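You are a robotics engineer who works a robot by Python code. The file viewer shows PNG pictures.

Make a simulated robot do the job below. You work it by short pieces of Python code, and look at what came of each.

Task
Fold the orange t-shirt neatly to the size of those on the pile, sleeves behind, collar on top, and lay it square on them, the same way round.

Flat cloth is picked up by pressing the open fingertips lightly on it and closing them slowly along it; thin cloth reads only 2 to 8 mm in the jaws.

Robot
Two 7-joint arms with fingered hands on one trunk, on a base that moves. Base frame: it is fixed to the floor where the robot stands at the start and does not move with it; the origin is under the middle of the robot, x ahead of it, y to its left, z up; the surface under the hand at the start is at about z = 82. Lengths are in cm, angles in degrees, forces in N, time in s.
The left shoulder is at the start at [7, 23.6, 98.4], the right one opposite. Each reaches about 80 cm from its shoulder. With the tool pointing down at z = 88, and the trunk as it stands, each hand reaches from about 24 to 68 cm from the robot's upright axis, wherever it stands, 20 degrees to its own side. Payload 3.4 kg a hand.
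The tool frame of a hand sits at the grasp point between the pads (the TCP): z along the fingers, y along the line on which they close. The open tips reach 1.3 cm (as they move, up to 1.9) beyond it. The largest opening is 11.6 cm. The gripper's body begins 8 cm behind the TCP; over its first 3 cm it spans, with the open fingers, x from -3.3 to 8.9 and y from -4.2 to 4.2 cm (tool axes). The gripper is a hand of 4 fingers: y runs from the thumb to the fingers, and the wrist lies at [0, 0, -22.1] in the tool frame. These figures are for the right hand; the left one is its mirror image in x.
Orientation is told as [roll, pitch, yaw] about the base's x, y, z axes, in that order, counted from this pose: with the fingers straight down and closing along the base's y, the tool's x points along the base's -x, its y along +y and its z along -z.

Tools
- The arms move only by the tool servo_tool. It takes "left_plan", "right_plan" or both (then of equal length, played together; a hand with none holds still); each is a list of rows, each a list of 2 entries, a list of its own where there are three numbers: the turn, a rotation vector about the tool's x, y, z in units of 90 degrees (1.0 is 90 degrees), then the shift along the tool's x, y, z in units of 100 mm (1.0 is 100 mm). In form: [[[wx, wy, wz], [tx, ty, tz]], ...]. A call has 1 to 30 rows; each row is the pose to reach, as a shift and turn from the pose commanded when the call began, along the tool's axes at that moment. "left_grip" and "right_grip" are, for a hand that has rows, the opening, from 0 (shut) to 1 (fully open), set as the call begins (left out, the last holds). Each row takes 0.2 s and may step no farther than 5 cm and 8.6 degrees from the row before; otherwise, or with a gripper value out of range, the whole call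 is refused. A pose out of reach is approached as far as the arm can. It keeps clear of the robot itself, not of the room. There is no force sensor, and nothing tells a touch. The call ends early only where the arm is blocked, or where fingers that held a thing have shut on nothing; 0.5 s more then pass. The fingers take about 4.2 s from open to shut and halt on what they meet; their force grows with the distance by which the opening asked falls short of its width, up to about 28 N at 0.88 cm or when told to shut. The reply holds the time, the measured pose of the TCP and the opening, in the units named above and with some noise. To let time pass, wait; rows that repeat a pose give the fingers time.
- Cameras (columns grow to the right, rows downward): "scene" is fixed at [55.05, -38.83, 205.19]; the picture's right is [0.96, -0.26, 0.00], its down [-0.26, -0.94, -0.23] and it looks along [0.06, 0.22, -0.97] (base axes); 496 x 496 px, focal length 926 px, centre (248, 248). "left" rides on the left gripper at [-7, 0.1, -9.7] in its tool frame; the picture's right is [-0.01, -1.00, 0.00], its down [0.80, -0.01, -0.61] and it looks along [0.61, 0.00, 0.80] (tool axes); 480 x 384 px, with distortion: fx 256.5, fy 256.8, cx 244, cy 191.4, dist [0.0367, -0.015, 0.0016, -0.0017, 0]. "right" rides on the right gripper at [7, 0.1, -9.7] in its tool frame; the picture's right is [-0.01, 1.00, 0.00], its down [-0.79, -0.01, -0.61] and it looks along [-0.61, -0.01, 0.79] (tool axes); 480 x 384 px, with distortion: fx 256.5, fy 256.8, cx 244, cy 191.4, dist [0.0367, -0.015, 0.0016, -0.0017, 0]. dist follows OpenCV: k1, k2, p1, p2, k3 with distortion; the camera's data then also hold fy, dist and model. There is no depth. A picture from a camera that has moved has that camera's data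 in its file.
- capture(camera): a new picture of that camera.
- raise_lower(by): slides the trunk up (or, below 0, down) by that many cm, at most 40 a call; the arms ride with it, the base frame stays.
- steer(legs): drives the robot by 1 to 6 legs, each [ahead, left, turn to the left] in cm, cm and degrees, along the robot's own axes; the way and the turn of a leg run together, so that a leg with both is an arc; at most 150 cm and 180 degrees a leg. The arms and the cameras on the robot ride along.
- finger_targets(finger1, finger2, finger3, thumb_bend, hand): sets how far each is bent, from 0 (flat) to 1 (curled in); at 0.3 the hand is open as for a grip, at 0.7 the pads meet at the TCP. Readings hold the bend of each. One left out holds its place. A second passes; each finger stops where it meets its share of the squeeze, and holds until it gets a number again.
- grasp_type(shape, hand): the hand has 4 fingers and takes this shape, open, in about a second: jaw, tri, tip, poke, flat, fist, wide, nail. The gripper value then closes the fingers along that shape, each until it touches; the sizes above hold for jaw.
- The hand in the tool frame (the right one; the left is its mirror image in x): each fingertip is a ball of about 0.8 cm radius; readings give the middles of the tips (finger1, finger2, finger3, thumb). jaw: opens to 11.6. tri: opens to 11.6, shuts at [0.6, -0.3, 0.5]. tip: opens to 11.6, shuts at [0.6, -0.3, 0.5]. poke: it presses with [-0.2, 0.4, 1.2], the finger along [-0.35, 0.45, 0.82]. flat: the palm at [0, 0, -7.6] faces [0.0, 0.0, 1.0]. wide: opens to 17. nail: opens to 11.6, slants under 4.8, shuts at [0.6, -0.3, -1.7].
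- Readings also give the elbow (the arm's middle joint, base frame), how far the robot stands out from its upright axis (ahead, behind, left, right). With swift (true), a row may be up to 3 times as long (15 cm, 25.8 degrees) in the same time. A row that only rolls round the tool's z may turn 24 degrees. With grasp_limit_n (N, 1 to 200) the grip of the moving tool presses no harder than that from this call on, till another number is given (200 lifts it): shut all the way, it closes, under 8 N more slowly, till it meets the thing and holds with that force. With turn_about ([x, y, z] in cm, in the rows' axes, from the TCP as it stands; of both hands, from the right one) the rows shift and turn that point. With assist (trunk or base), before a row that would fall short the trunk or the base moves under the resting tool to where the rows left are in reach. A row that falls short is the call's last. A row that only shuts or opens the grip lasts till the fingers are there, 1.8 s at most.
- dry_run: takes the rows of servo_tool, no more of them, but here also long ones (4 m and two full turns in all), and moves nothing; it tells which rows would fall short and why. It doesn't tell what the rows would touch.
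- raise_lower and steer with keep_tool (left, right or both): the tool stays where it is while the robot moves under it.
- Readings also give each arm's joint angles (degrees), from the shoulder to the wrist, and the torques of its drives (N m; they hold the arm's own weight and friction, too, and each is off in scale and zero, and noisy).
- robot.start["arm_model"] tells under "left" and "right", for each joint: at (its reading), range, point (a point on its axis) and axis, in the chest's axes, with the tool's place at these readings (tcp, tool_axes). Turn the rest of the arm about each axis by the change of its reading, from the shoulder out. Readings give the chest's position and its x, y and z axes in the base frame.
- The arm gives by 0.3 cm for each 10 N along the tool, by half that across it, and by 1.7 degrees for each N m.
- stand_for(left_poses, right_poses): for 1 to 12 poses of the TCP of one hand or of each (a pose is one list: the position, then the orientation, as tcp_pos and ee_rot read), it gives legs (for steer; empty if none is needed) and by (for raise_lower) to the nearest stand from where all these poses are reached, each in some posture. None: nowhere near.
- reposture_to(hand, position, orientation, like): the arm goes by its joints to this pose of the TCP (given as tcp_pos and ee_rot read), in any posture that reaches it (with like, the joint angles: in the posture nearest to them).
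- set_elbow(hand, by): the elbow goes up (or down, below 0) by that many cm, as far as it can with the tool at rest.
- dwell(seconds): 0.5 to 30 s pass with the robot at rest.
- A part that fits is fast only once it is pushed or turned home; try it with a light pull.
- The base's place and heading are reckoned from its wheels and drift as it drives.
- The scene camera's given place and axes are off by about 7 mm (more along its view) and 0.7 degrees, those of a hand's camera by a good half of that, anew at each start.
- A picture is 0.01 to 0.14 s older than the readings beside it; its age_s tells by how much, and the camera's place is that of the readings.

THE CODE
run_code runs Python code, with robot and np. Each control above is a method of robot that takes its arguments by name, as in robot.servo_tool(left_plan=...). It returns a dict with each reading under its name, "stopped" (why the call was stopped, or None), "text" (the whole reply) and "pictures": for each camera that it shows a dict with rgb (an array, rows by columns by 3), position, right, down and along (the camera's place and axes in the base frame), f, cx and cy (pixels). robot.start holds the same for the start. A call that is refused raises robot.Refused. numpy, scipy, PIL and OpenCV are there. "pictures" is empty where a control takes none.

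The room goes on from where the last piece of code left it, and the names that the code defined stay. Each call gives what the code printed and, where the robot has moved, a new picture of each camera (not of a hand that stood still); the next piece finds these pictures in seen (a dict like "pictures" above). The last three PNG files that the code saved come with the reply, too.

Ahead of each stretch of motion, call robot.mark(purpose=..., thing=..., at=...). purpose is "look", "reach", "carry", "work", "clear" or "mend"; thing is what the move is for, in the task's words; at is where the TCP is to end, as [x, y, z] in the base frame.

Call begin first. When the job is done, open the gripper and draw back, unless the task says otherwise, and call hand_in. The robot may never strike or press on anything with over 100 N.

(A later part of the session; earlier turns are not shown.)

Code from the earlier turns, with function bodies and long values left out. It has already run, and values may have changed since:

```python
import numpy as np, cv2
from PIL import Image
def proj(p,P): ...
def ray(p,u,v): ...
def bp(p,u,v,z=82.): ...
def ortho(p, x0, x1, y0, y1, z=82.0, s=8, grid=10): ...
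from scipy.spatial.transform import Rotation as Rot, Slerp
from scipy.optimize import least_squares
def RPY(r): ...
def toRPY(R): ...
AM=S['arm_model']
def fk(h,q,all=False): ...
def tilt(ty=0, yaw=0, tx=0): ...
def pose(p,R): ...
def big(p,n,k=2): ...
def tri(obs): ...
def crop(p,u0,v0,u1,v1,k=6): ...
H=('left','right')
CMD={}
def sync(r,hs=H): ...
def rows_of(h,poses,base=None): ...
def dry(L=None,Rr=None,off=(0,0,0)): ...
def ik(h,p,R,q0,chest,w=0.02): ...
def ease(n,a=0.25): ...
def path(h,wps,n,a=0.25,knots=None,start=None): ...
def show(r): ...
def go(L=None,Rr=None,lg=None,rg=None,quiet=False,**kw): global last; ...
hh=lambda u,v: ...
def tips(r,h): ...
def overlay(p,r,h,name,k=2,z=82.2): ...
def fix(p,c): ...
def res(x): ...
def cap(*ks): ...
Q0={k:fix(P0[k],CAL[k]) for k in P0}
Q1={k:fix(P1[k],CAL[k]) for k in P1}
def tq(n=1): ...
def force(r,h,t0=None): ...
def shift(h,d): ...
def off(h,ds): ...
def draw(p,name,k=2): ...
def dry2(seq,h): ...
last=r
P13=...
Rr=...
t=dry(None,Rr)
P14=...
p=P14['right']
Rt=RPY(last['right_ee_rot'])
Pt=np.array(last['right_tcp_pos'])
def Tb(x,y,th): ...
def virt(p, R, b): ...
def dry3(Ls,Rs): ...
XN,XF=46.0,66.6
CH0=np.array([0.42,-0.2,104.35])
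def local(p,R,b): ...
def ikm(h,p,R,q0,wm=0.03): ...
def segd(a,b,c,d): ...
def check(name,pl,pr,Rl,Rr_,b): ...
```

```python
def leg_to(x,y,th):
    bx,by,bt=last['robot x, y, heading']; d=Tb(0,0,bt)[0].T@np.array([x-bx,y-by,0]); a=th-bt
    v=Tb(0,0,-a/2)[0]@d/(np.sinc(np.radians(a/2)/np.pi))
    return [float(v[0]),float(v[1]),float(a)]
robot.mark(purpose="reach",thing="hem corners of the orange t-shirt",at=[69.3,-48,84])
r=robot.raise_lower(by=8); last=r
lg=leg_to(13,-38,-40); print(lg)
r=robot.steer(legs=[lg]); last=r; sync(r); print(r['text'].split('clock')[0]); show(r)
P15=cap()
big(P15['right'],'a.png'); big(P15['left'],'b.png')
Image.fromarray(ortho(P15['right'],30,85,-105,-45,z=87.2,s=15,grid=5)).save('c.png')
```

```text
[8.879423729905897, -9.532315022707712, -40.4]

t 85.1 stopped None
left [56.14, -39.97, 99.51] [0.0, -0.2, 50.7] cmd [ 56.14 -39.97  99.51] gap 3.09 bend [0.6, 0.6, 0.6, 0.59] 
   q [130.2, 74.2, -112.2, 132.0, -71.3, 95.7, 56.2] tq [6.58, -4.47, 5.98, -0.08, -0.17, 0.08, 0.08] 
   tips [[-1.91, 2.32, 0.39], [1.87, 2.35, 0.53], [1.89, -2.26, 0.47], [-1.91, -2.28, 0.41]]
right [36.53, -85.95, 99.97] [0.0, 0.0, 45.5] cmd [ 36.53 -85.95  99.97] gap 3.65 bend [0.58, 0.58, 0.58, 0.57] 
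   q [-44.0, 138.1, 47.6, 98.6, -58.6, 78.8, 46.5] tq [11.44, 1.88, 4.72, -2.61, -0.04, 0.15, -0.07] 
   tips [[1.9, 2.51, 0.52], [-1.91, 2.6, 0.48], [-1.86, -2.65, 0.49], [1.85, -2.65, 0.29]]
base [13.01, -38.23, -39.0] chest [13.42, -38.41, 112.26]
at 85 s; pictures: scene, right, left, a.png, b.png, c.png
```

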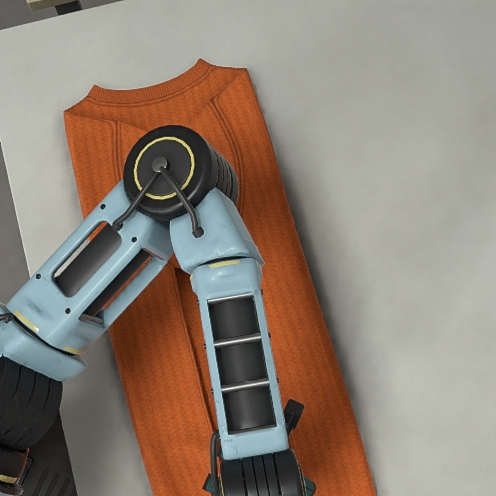

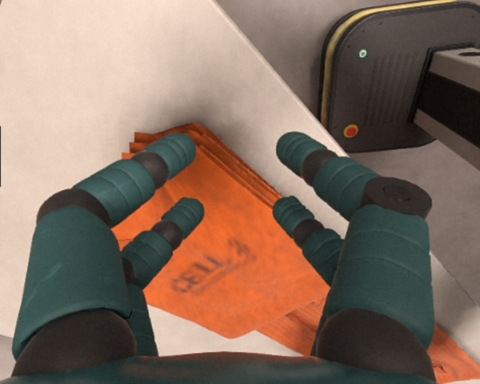

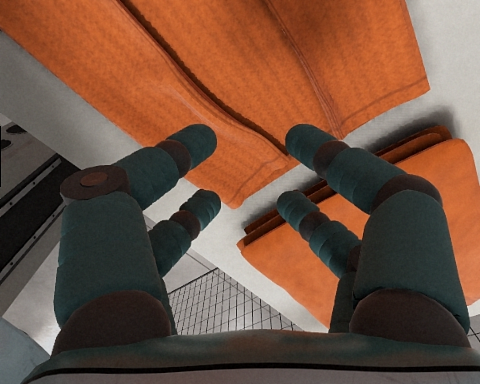

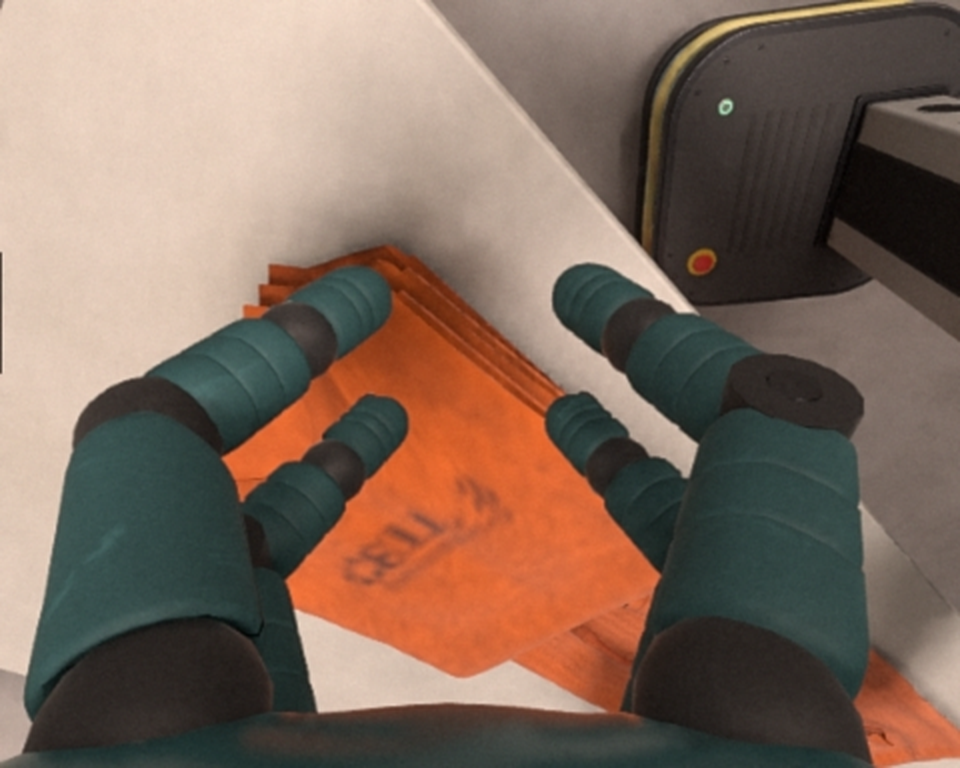

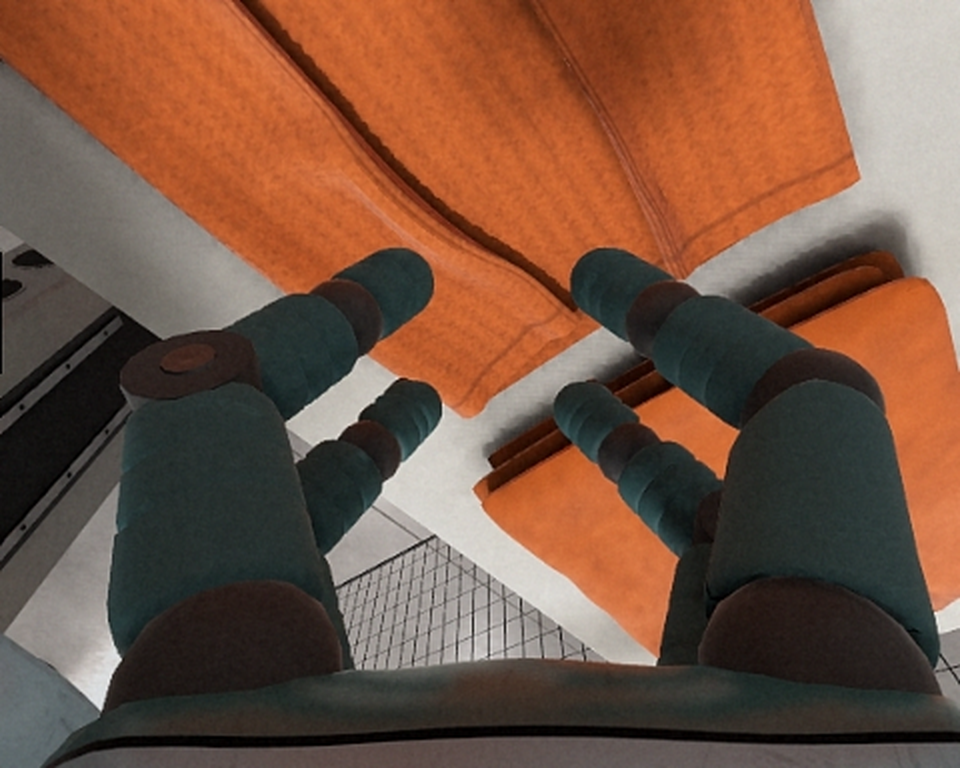

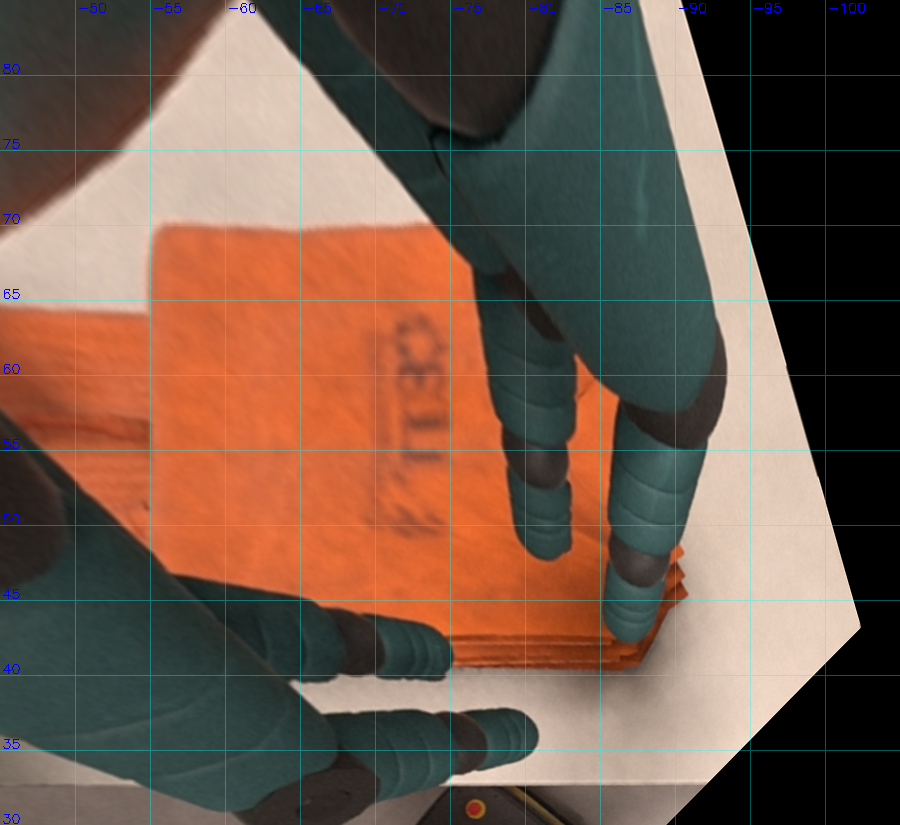

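```python
print('fence',[bp(P15['left'],*hh(*a),0).round() for a in [(435,537),(340,585),(590,650)]])
print('hem',[bp(P15['left'],*hh(*a),82.6).round(1) for a in [(860,178),(810,0),(470,417),(370,355),(0,60)]])
print('pile far corner',tri([(P15['left'],*hh(930,281)),(P15['right'],*hh(462,677))]))
print('pile near corner',tri([(P15['left'],*hh(483,503)),(Q1['right'],225,57),(Q0['right'],45,119)]))
Image.fromarray(ortho(P15['left'],30,85,-85,-25,z=82.6,s=15,grid=5)).save('a.png')
Image.fromarray(ortho(P15['left'],30,85,-100,-40,z=87.2,s=15,grid=5)).save('b.png')
b=(*last['robot x, y, heading'],8)
qa=np.array(last['right_joint angles']); Rv,tv=Tb(*b[:3])
for q0 in ([100,0,-100,91,-80,80,55],):
    q,e,m=ikm('right',*local([46,-48,95],tilt(0,90),b),np.array(q0,float)); print(q.round(),e,m)
    for t in np.linspace(0,1,9):
        P,RR,pp=fk('right',qa+(q-qa)*t,True); W=lambda x:(Rv@(x+CH0+[0,0,8])+tv).round()
        print(W(P),(Rv@RR[:,2]).round(2),'elbow',W(pp[3]))
qR=q
```

```text
fence [array([ -46., -138.,    0.]), array([ -92., -136.,    0.]), array([ -46., -236.,    0.])]
hem [array([ 70.1, -51.7,  82.6]), array([ 70.5, -42.9,  82.6]), array([ 44.8, -51.5,  82.6]), array([ 43.2, -43.6,  82.6]), array([ 42. , -22.9,  82.6])]
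pile far corner (array([ 69.59, -55.63,  87.22]), [[0.6, 0.1], [0.1, -0.1]])
pile near corner (array([ 42.47, -55.84,  86.25]), [[0.1, 1.3], [-0.6, 0.7], [1.8, -0.5]])
[110.  -8. -97.  91. -70.  81.  57.] 0.003736165707985993 14.875085444262885
[ 36. -86. 100.] [ 0. -0. -1.] elbow [  6. -85. 127.]
[ 28. -96. 103.] [ 0.16  0.   -0.99] elbow [ -4. -84. 125.]
[ 22. -99. 101.] [ 0.36  0.11 -0.93] elbow [-10. -84. 118.]
[ 25. -97.  96.] [ 0.53  0.29 -0.79] elbow [-11. -85. 110.]
[ 34. -89.  95.] [ 0.58  0.51 -0.63] elbow [ -5. -86. 103.]
[ 44. -77.  97.] [ 0.45  0.7  -0.56] elbow [  5. -87. 102.]
[ 49. -63. 101.] [ 0.21  0.72 -0.66] elbow [ 16. -85. 106.]
[ 48. -51. 100.] [ 0.02  0.48 -0.87] elbow [ 24. -80. 113.]
[ 46. -48.  95.] [ 0.  0. -1.] elbow [ 27. -72. 121.]
at 85 s; pictures: a.png, b.png
```

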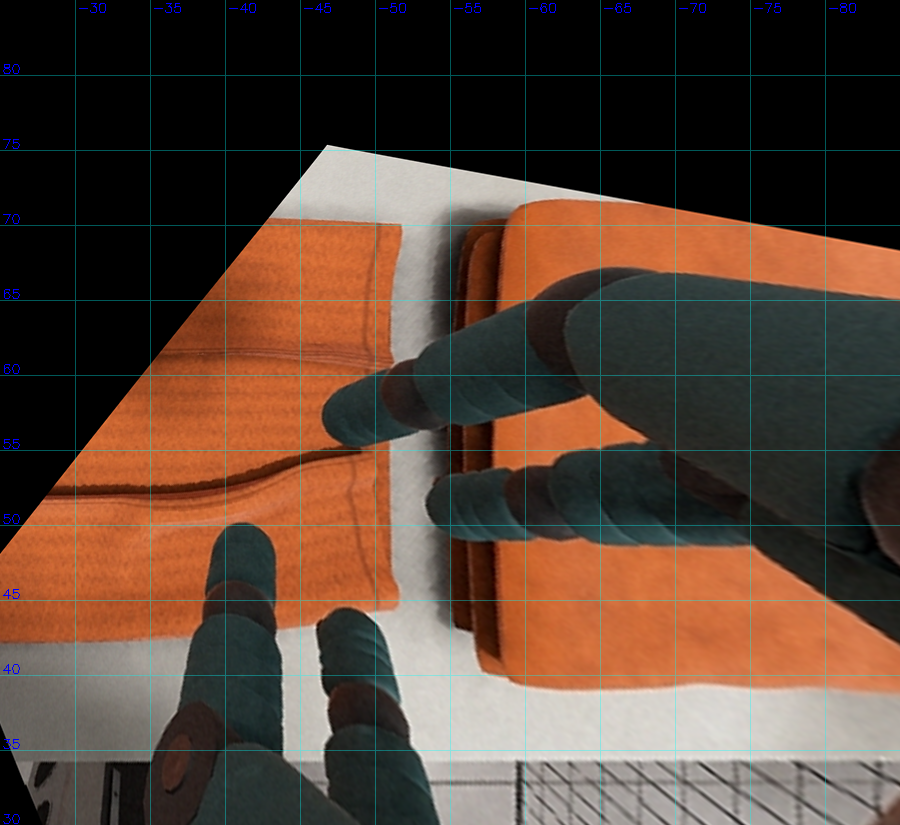

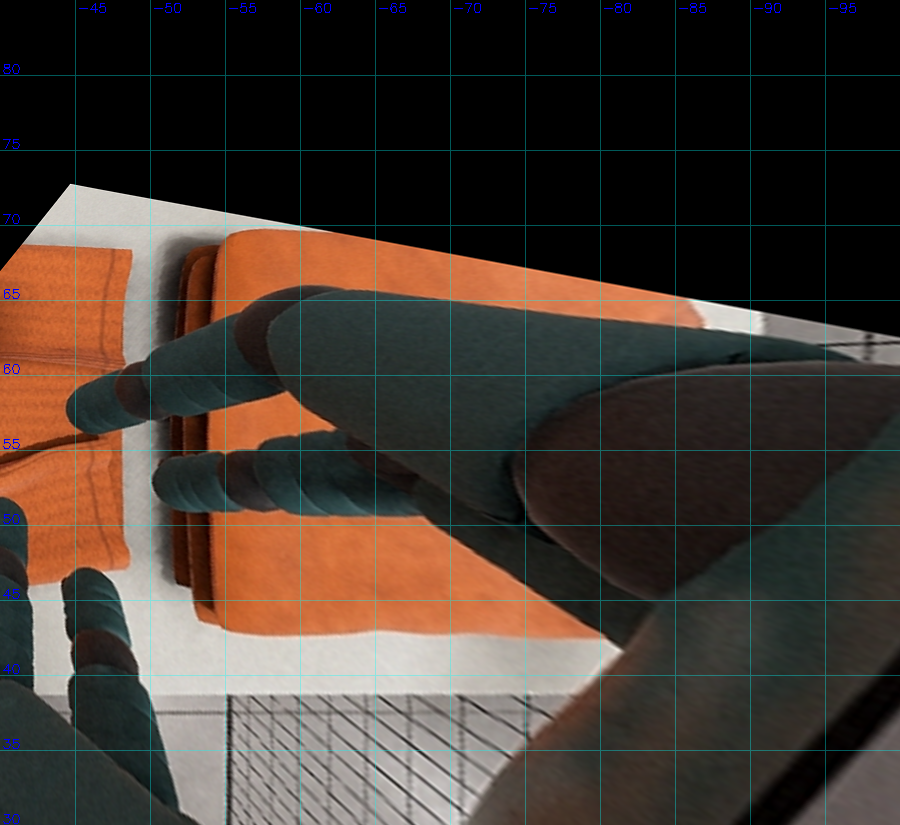

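```python
L=path('left',[([68.5,-47.8,88.5],tilt(-6,90))],9,a=.3)
t=dry(L,None); print(t)
if t.startswith('every'):
    r=go(L,None,3.4,quiet=True)
    robot.mark(purpose="reach",thing="near hem corner of the orange t-shirt",at=[45.8,-47.8,84])
    try:
        r=robot.reposture_to(hand='right',position=[45.8,-47.8,93.5],orientation=toRPY(tilt(6,98)).tolist(),like=[108,-8,-97,91,-75,78,50])
        last=r; sync(r,('right',)); print(r['text'].split('clock')[0])
    except robot.Refused as e: print('REF',e)
    show(last)
    P16=cap()
    overlay(P16['left'],last,'left','a.png',z=82.6); overlay(P16['right'],last,'right','b.png',z=82.6)
```

```text
every row is in reach
left fingertips at the last pose, as now bent (base frame): [[66.2, -45.9, 88.3], [66.2, -49.7, 88.2], [70.7, -49.7, 87.8], [70.7, -45.9, 87.9]]

t 92.3 stopped None
left [68.58, -47.7, 88.44] [6.1, 0.0, 90.0] cmd [ 68.5 -47.8  88.5] gap 3.46 bend [0.58, 0.58, 0.58, 0.58] 
   q [110.2, 52.8, -119.6, 93.2, -72.6, 77.9, 73.6] tq [9.99, -2.47, 6.95, 0.21, -0.11, 0.07, 0.04] 
   tips [[-1.9, 2.5, 0.58], [1.86, 2.45, 0.48], [1.91, -2.54, 0.48], [-1.88, -2.49, 0.39]]
right [45.81, -47.77, 93.52] [-5.8, 0.7, 97.9] cmd [ 45.81 -47.77  93.52] gap 3.65 bend [0.58, 0.58, 0.58, 0.57] 
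   q [104.6, -4.5, -93.9, 99.5, -81.8, 80.1, 56.5] tq [9.61, 1.84, 5.45, -1.17, -0.15, 0.02, -0.04] 
   tips [[1.9, 2.51, 0.52], [-1.91, 2.6, 0.48], [-1.86, -2.65, 0.49], [1.85, -2.65, 0.29]]
base [13.01, -38.23, -39.0] chest [13.56, -38.28, 112.19]
at 92 s; pictures: scene, right, left, a.png, b.png
```

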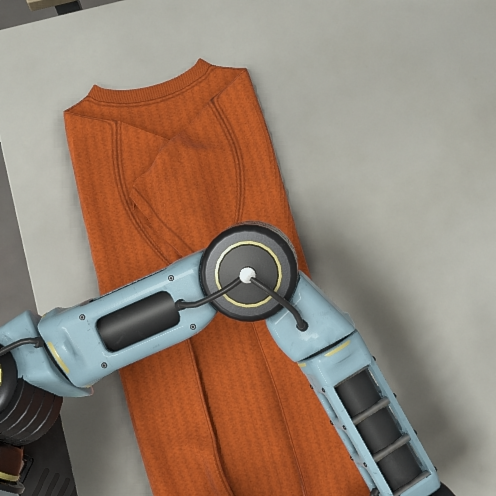

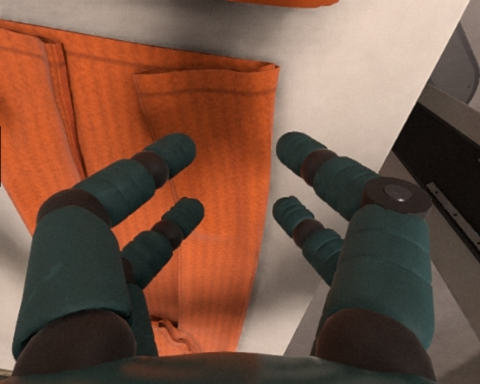

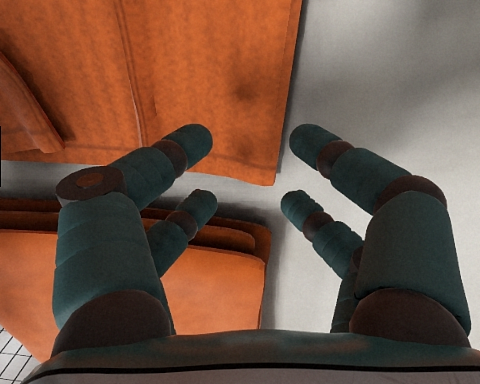

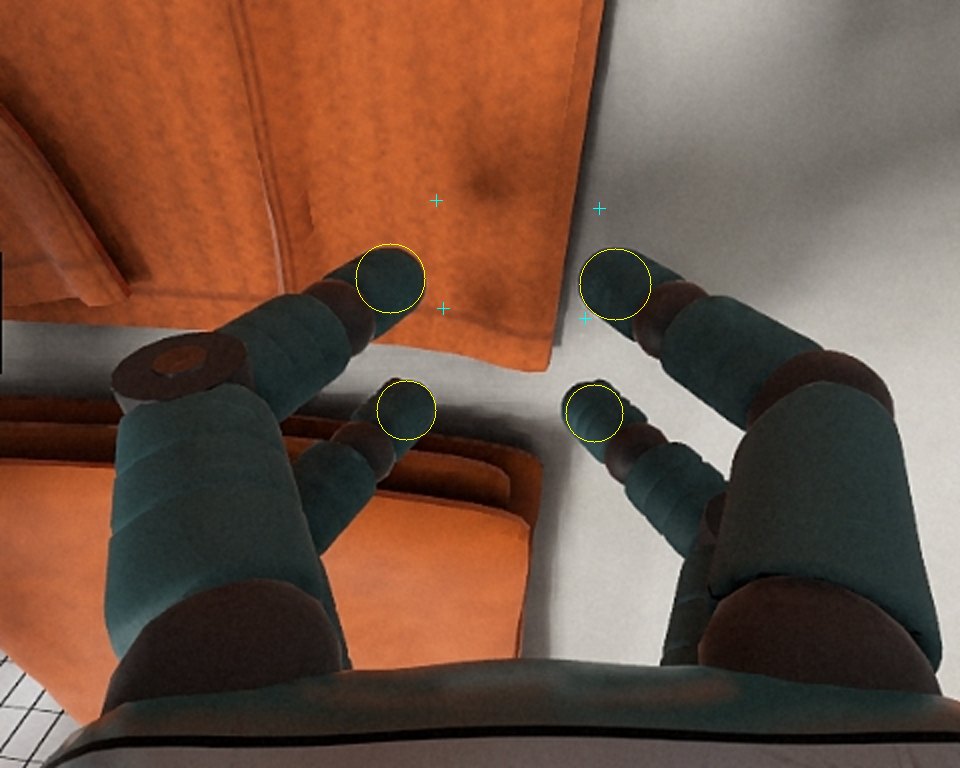

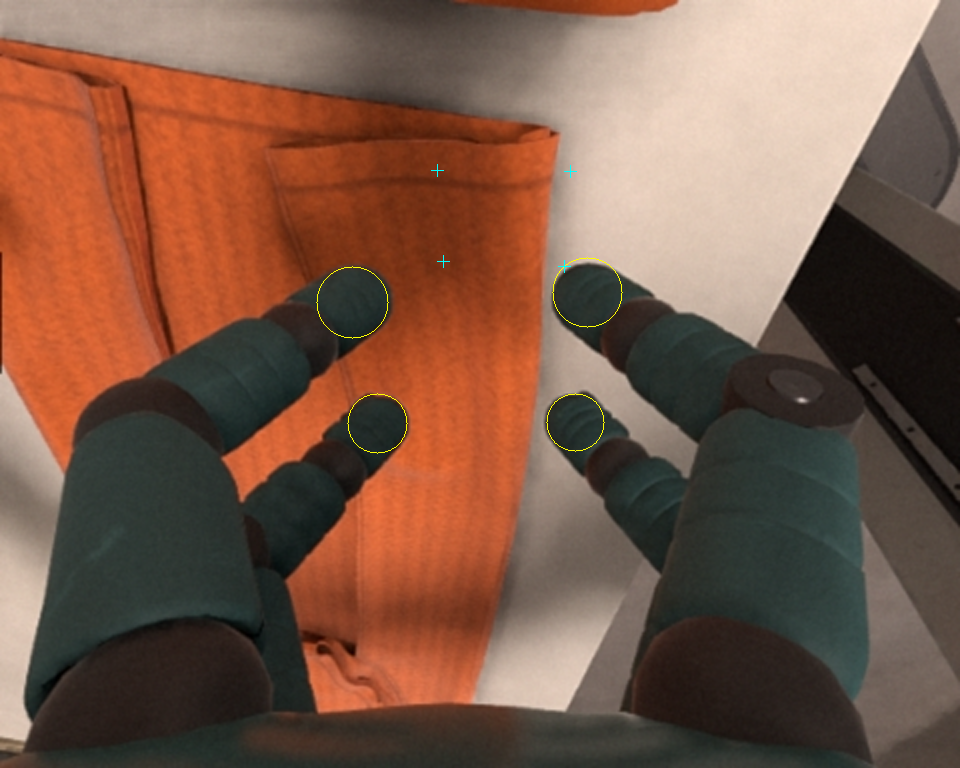

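```python
L=path('left',[([68.3,-47.7,85.2],tilt(-4.5,90)),([68.3,-47.7,83.15],tilt(-4.5,90))],8,a=.45)
Rr=path('right',[([45.9,-47.7,86],tilt(4.5,98)),([45.9,-47.7,83.15],tilt(4.5,98))],8,a=.45)
t0=tq()
r=go(L,Rr)
for h in H: print(h,force(r,h,t0[h]))
P17a=cap('left','right')
xs=[.15,.42,.7,.97,1.25,1.5,1.6,1.6]
r=go(off('left',[[-x,0,0.05] for x in xs]),off('right',[[x,0.14*x,0.05] for x in xs]),0,0)
P17=cap()
Image.fromarray(np.vstack([np.hstack([crop(P[h],130,80,360,280,3) for h in H]) for P in (P17a,P17)])).save('a.png')
```

```text
t 94.1 stopped None
left [68.37, -47.6, 83.56] [4.2, -0.1, 90.0] cmd [ 68.3  -47.7   83.15] gap 3.53 bend [0.58, 0.58, 0.58, 0.58] 
   q [104.9, 52.0, -121.3, 93.8, -77.5, 71.2, 75.3] tq [7.18, -2.77, 4.16, 1.11, 0.03, -0.02, -0.02] 
   tips [[-1.9, 2.52, 0.42], [1.86, 2.45, 0.48], [1.88, -2.54, 0.4], [-1.88, -2.49, 0.39]]
right [45.79, -47.73, 83.53] [-4.5, 0.6, 98.0] cmd [ 45.9  -47.7   83.15] gap 3.65 bend [0.58, 0.58, 0.58, 0.57] 
   q [95.7, -7.9, -105.4, 96.5, -90.4, 71.4, 57.4] tq [7.44, 0.08, 2.03, -0.66, -0.06, 0.07, -0.09] 
   tips [[1.86, 2.5, 0.33], [-1.87, 2.5, 0.38], [-1.94, -2.63, 0.36], [1.85, -2.65, 0.29]]
base [13.01, -38.23, -39.0] chest [13.35, -38.25, 112.24]
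left [1.1 0.6 6.9]
right [ 0.8 -1.3 10.6]
t 96.5 stopped None
left [66.7, -47.65, 83.53] [4.6, 0.1, 89.9] cmd [ 66.7 -47.7  83.2] gap 0.15 bend [0.66, 0.71, 0.67, 0.7] 
   q [105.3, 52.9, -121.3, 97.4, -78.1, 70.9, 78.0] tq [7.19, -2.54, 3.87, 1.11, -0.53, -0.16, 0.09] 
   tips [[-1.84, 1.52, 0.35], [1.88, 0.58, 0.29], [1.85, -1.33, 0.37], [-1.92, -0.43, 0.48]]
right [47.46, -47.49, 83.51] [-4.7, 0.9, 98.0] cmd [ 47.5  -47.48  83.2 ] gap 0.6 bend [0.69, 0.65, 0.74, 0.71] 
   q [95.1, -10.1, -105.1, 91.8, -89.9, 71.8, 55.0] tq [8.47, 0.09, 2.24, -0.66, -0.07, 0.13, -0.07] 
   tips [[1.83, 0.95, 0.55], [-1.93, 1.55, 0.21], [-1.89, -0.08, 0.01], [1.84, -0.67, 0.42]]
base [13.01, -38.23, -39.0] chest [13.36, -38.21, 112.19]
at 97 s; pictures: scene, right, left, a.png
```

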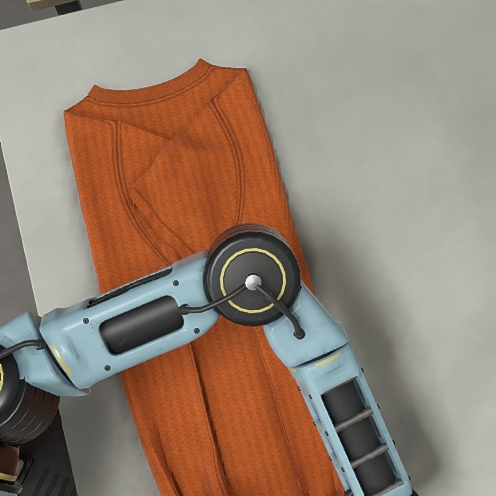

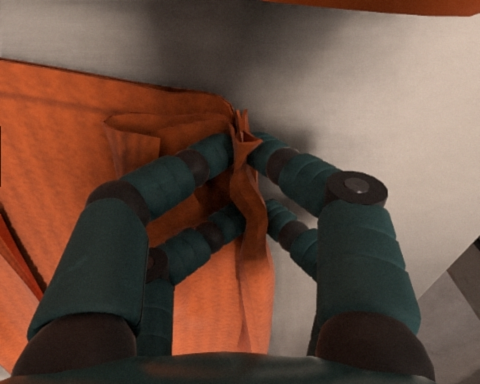

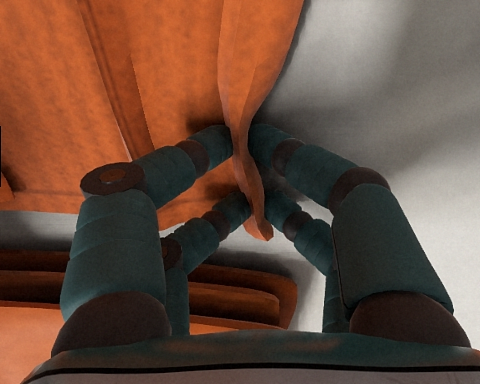

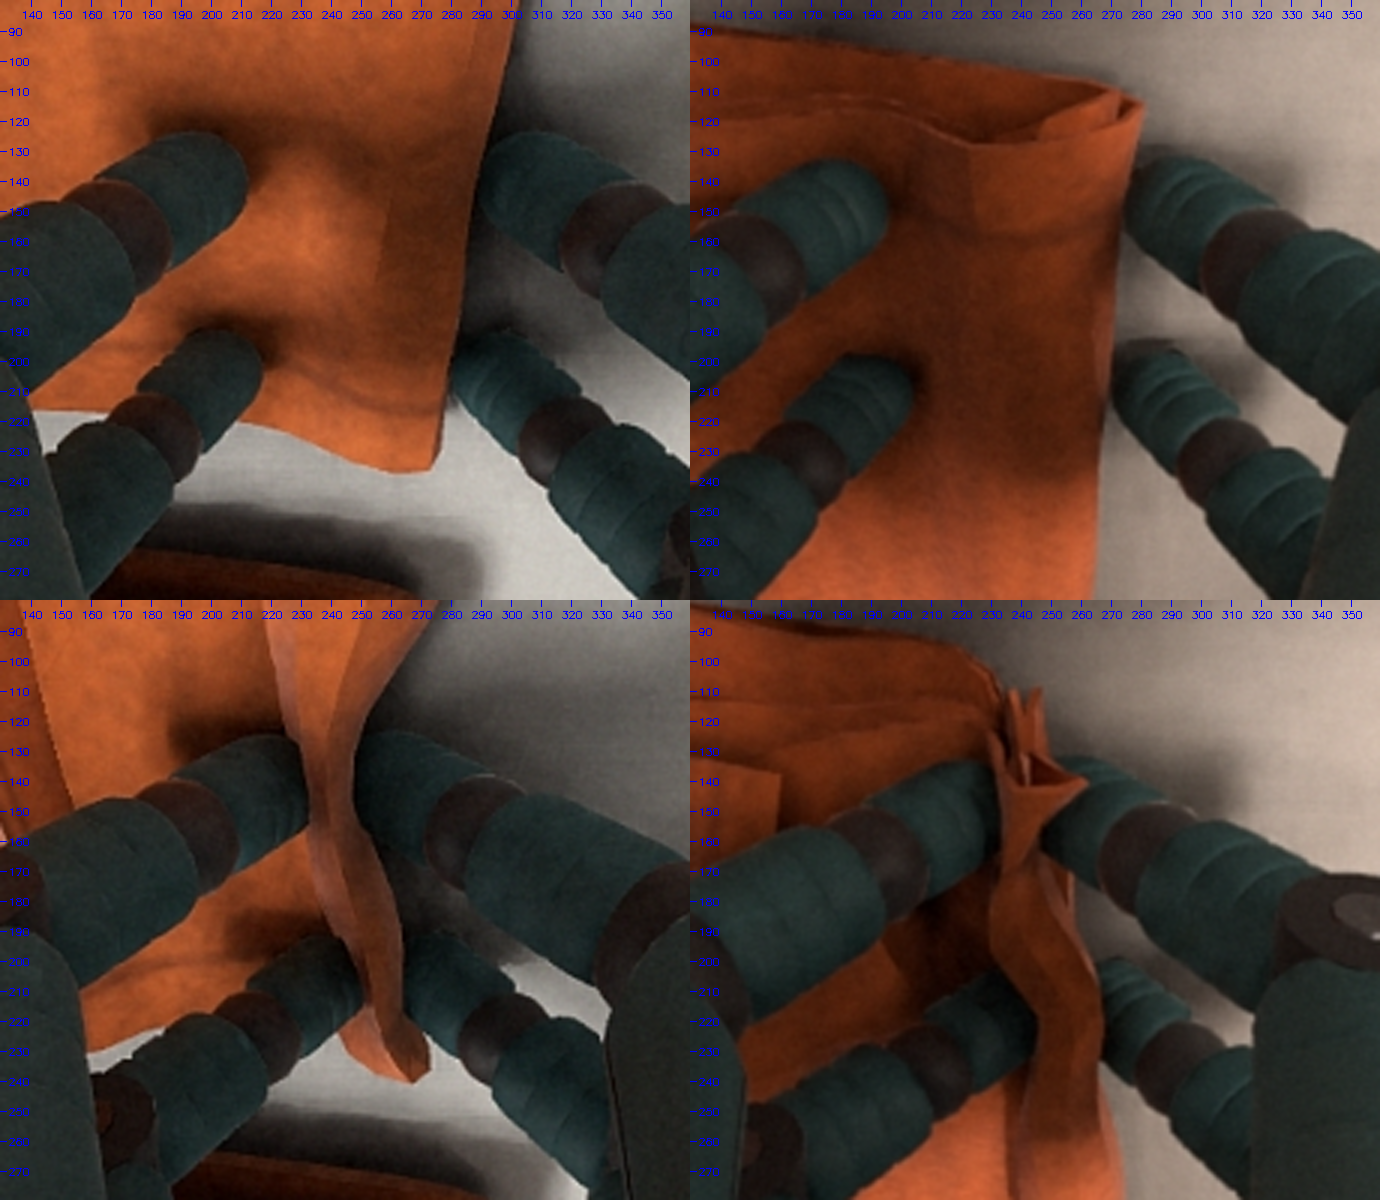

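```python
kn=[0,.35,1]
L=path('left',[([66.7,-48.8,91],tilt(-2,90,8)),([66.8,-56,100],tilt(0,90,18))],14,a=.3,knots=kn)
Rr=path('right',[([47.5,-48.6,91],tilt(2,96,8)),([47.4,-55.8,100],tilt(0,94,18))],14,a=.3,knots=kn)
t=dry(L,Rr); print(t)
if t.startswith('every'):
    robot.mark(purpose="carry",thing="hem half of the orange t-shirt onto the pile",at=[66.8,-83,89.3])
    r=go(L,Rr)
    P18=cap()
    big(P18['right'],'a.png')
```

```text
every row is in reach
left fingertips at the last pose, as now bent (base frame): [[65.4, -54.1, 100.3], [66.3, -57.7, 99.1], [68.1, -57.6, 99.0], [67.2, -54.0, 100.1]]
right fingertips at the last pose, as now bent (base frame): [[46.5, -57.5, 98.9], [45.6, -54.1, 100.3], [47.2, -54.0, 100.6], [48.2, -57.4, 99.1]]
t 100.0 stopped None
left [66.82, -55.95, 100.03] [0.0, -17.9, 90.1] cmd [ 66.8 -56.  100. ] gap 0.15 bend [0.66, 0.71, 0.67, 0.7] 
   q [114.8, 22.2, -115.1, 66.8, -67.0, 103.4, 77.4] tq [12.23, -1.55, 5.5, -1.25, -0.49, 0.24, 0.1] 
   tips [[-1.91, 1.42, 0.27], [1.91, 0.47, 0.28], [1.85, -1.33, 0.37], [-1.85, -0.35, 0.53]]
right [47.37, -55.84, 99.98] [-1.4, -17.7, 94.4] cmd [ 47.4 -55.8 100. ] gap 0.57 bend [0.69, 0.65, 0.75, 0.71] 
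   q [99.5, 12.6, -84.4, 92.4, -67.4, 85.1, 38.0] tq [12.11, 0.97, 6.01, -1.3, 0.22, 0.06, -0.13] 
   tips [[1.83, 0.95, 0.55], [-1.93, 1.55, 0.21], [-1.91, 0.04, 0.04], [1.81, -0.67, 0.43]]
base [13.01, -38.23, -39.0] chest [13.54, -38.41, 112.17]
at 100 s; pictures: scene, right, left, a.png
```

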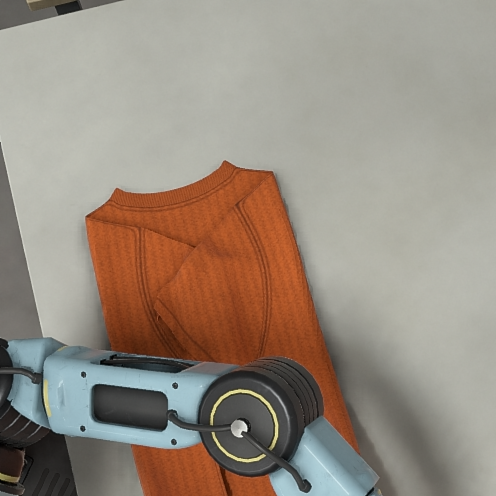

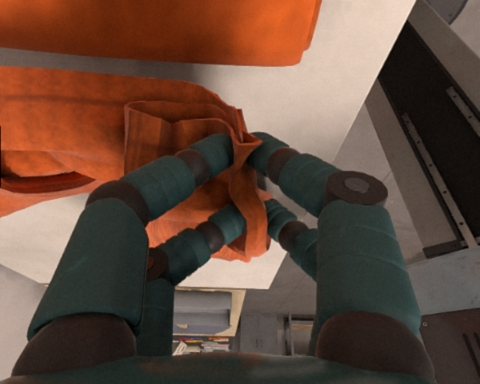

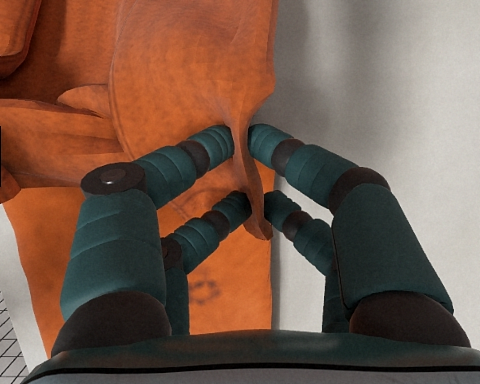

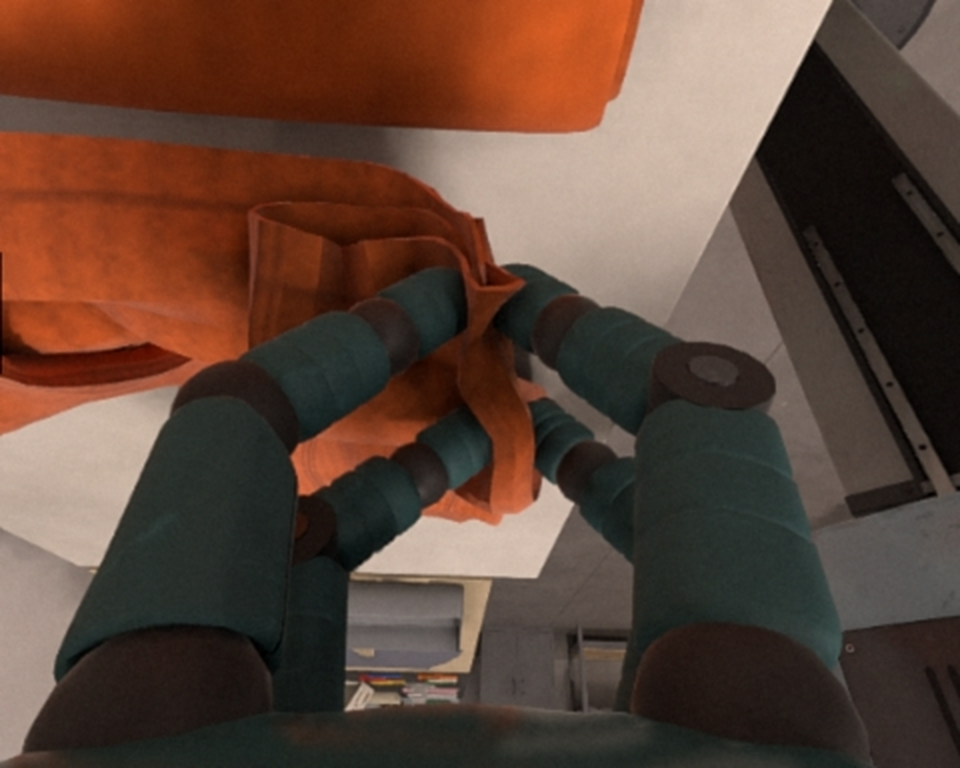

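```python
bx,by,bt=last['robot x, y, heading']
r=robot.steer(legs=[leg_to(bx,by-21,bt)]); last=r; sync(r); print(r['text'].split('clock')[0]); show(r)
P19=cap()
pl=CMD['left'][0]; pr=CMD['right'][0]
L=path('left',[([66.9,-80,95.5],tilt(0,90,2)),([67.0,-82,92],tilt(0,90,-8))],9,a=.3)
Rr=path('right',[([47.2,-79.9,95.5],tilt(0,94,2)),([47.1,-81.9,92],tilt(0,94,-8))],9,a=.3)
t=dry(L,Rr); print(t)
if t.startswith('every') and not r['stopped'] and abs(pl[1]+77)<1.5:
    r=go(L,Rr)
    P20=cap()
    big(P20['right'],'a.png'); big(P20['left'],'b.png')
```

```text
t 102.6 stopped None
left [66.55, -76.59, 100.05] [-0.1, -18.0, 90.3] cmd [ 66.55 -76.59 100.05] gap 0.15 bend [0.66, 0.71, 0.67, 0.7] 
   q [114.8, 22.1, -115.2, 66.9, -67.1, 103.4, 77.4] tq [11.82, -1.35, 5.52, -1.61, -0.39, 0.32, 0.07] 
   tips [[-1.91, 1.42, 0.27], [1.91, 0.47, 0.28], [1.85, -1.33, 0.37], [-1.85, -0.35, 0.53]]
right [47.08, -76.62, 100.01] [-1.4, -17.8, 94.6] cmd [ 47.08 -76.62 100.01] gap 0.57 bend [0.69, 0.65, 0.75, 0.71] 
   q [99.4, 12.7, -84.4, 92.5, -67.4, 85.1, 37.9] tq [12.01, 0.34, 5.65, -1.31, 0.17, 0.02, -0.12] 
   tips [[1.83, 0.95, 0.55], [-1.93, 1.55, 0.21], [-1.91, 0.04, 0.04], [1.81, -0.67, 0.43]]
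base [13.06, -58.84, -39.0] chest [13.21, -59.27, 112.17]
every row is in reach
left fingertips at the last pose, as now bent (base frame): [[65.6, -80.2, 91.4], [66.5, -84.0, 91.9], [68.3, -84.0, 91.8], [67.4, -80.2, 91.2]]
right fingertips at the last pose, as now bent (base frame): [[46.3, -83.9, 91.7], [45.4, -80.2, 91.5], [47.0, -80.0, 91.7], [48.0, -83.7, 91.8]]
t 105.3 stopped None
left [67.02, -82.01, 91.96] [0.0, 7.9, 89.9] cmd [ 67. -82.  92.] gap 0.15 bend [0.66, 0.71, 0.67, 0.7] 
   q [106.9, 34.2, -111.6, 81.1, -73.1, 72.9, 81.3] tq [11.98, -1.87, 7.18, -0.29, -0.22, -0.41, 0.13] 
   tips [[-1.91, 1.42, 0.27], [1.91, 0.47, 0.28], [1.85, -1.33, 0.37], [-1.85, -0.35, 0.53]]
right [47.12, -81.92, 91.99] [0.4, 7.8, 93.9] cmd [ 47.1 -81.9  92. ] gap 0.57 bend [0.69, 0.65, 0.75, 0.71] 
   q [102.6, 6.8, -98.8, 94.9, -83.6, 87.5, 44.2] tq [11.88, 1.16, 5.42, -1.26, -0.12, 0.26, -0.1] 
   tips [[1.83, 0.95, 0.55], [-1.93, 1.55, 0.21], [-1.91, 0.04, 0.04], [1.81, -0.67, 0.43]]
base [13.06, -58.84, -38.9] chest [13.23, -59.28, 112.17]
at 105 s; pictures: scene, right, left, a.png, b.png
```

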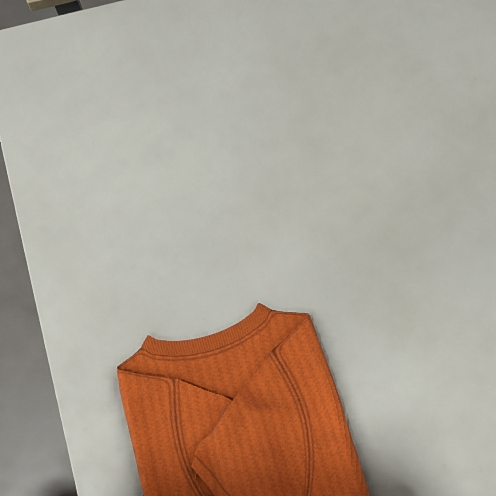

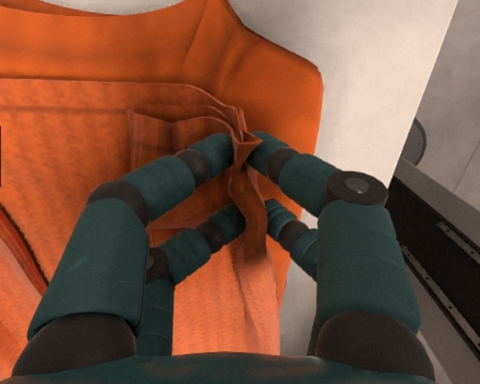

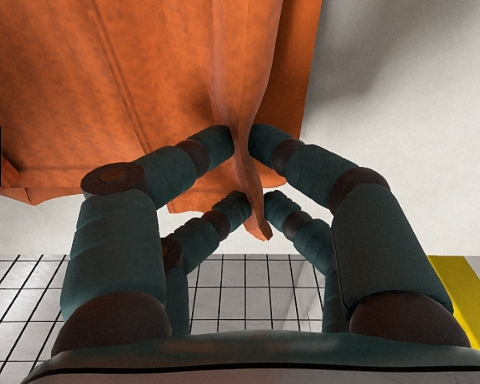

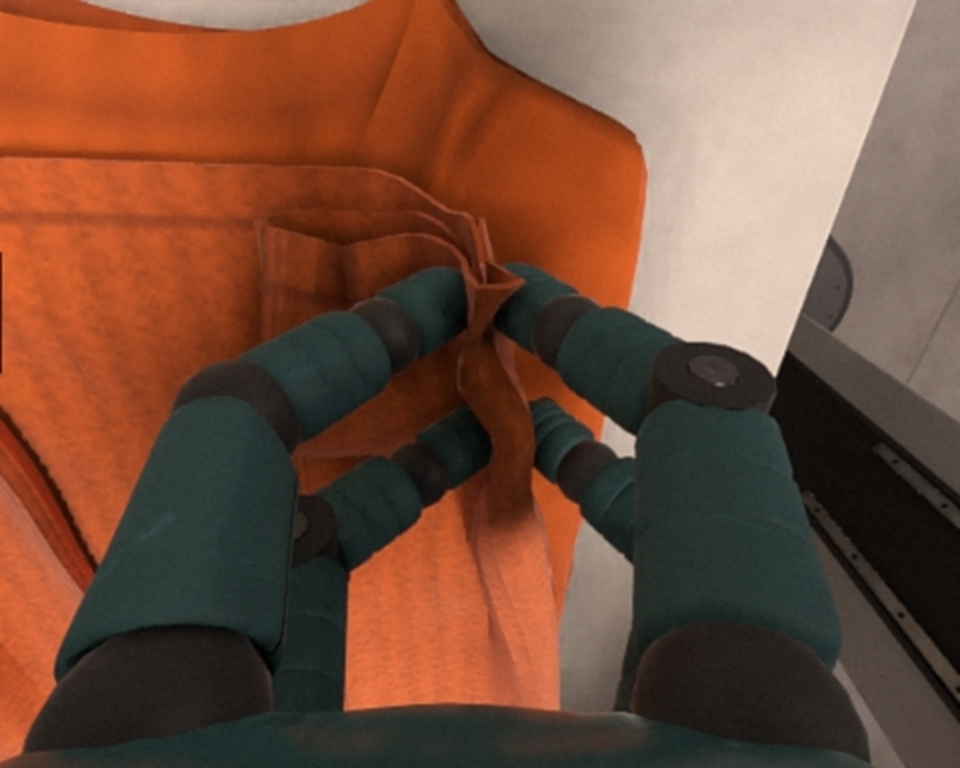

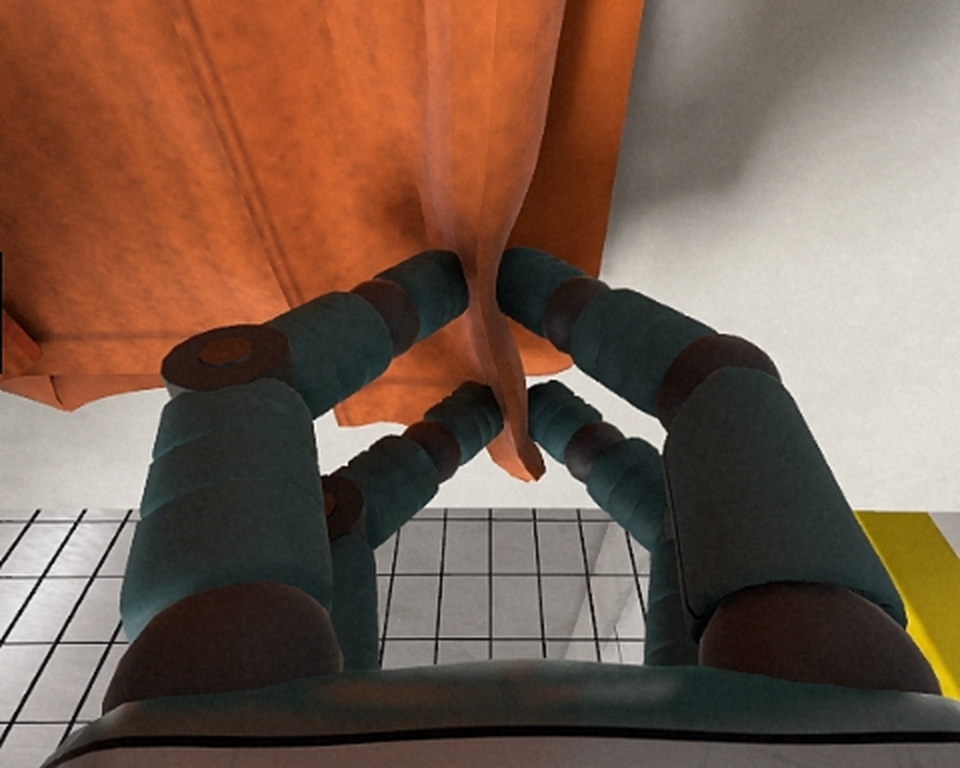

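```python
for z in (86.5,87.2):
    print(z,'R',[bp(P20['right'],*hh(*a),z).round(1)[:2].tolist() for a in [(640,138),(490,52),(250,32),(630,300),(570,560)]],
      'L',[bp(P20['left'],*hh(*a),z).round(1)[:2].tolist() for a in [(572,368),(70,411),(340,426),(600,270),(640,10)]])
for z in (88.5,89.5,90.5): print('hem',z,[bp(P20['right'],*hh(*a),z).round(1)[:2].tolist() for a in [(0,157),(350,168)]],[bp(P20['left'],*hh(*a),z).round(1)[:2].tolist() for a in [(20,375),(160,372)]])
print('hem tri',tri([(P20['right'],*hh(262,222)),(P20['left'],*hh(40,358))]))
for n,(u,v) in dict(c1=(149,336),c2=(259,303),cm=(207,338),s1=(117,372),s2=(310,314),e1=(143,494),e2=(369,494)).items(): print(n,bp(P20['scene'],u,v,82.5).round(1))
Image.fromarray(ortho(P20['right'],35,75,-95,-55,z=87.2,s=22,grid=5)).save('a.png')
Image.fromarray(ortho(P20['left'],35,75,-105,-65,z=87.2,s=22,grid=5)).save('b.png')
```

```text
86.5 R [[42.7, -86.9], [47.1, -88.7], [53.2, -88.7], [42.0, -82.1], [42.3, -69.8]] L [[69.9, -87.3], [49.6, -89.9], [60.4, -90.8], [70.3, -82.9], [70.1, -76.1]]
87.2 R [[42.9, -86.9], [47.1, -88.6], [53.0, -88.6], [42.2, -82.3], [42.5, -70.6]] L [[69.8, -86.6], [50.4, -89.1], [60.7, -90.0], [70.1, -82.5], [69.9, -76.0]]
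hem 88.5 [[59.0, -85.6], [50.5, -85.9]] [[51.3, -85.9], [55.9, -85.7]]
hem 89.5 [[58.1, -85.7], [50.3, -86.0]] [[52.5, -84.9], [56.7, -84.8]]
hem 90.5 [[57.3, -85.9], [50.0, -86.2]] [[53.8, -83.9], [57.6, -83.8]]
hem tri (array([ 52.81, -84.62,  88.92]), [[-2.1, -2.3], [-2.4, -1.4]])
c1 [ 47.1 -18.7  82.5]
c2 [ 62.3 -18.4  82.5]
cm [ 54.4 -21.1  82.5]
s1 [ 42.  -22.2  82.5]
s2 [ 68.4 -21.6  82.5]
e1 [ 41.5 -38.1  82.5]
e2 [ 69.1 -45.8  82.5]
at 105 s; pictures: a.png, b.png
```

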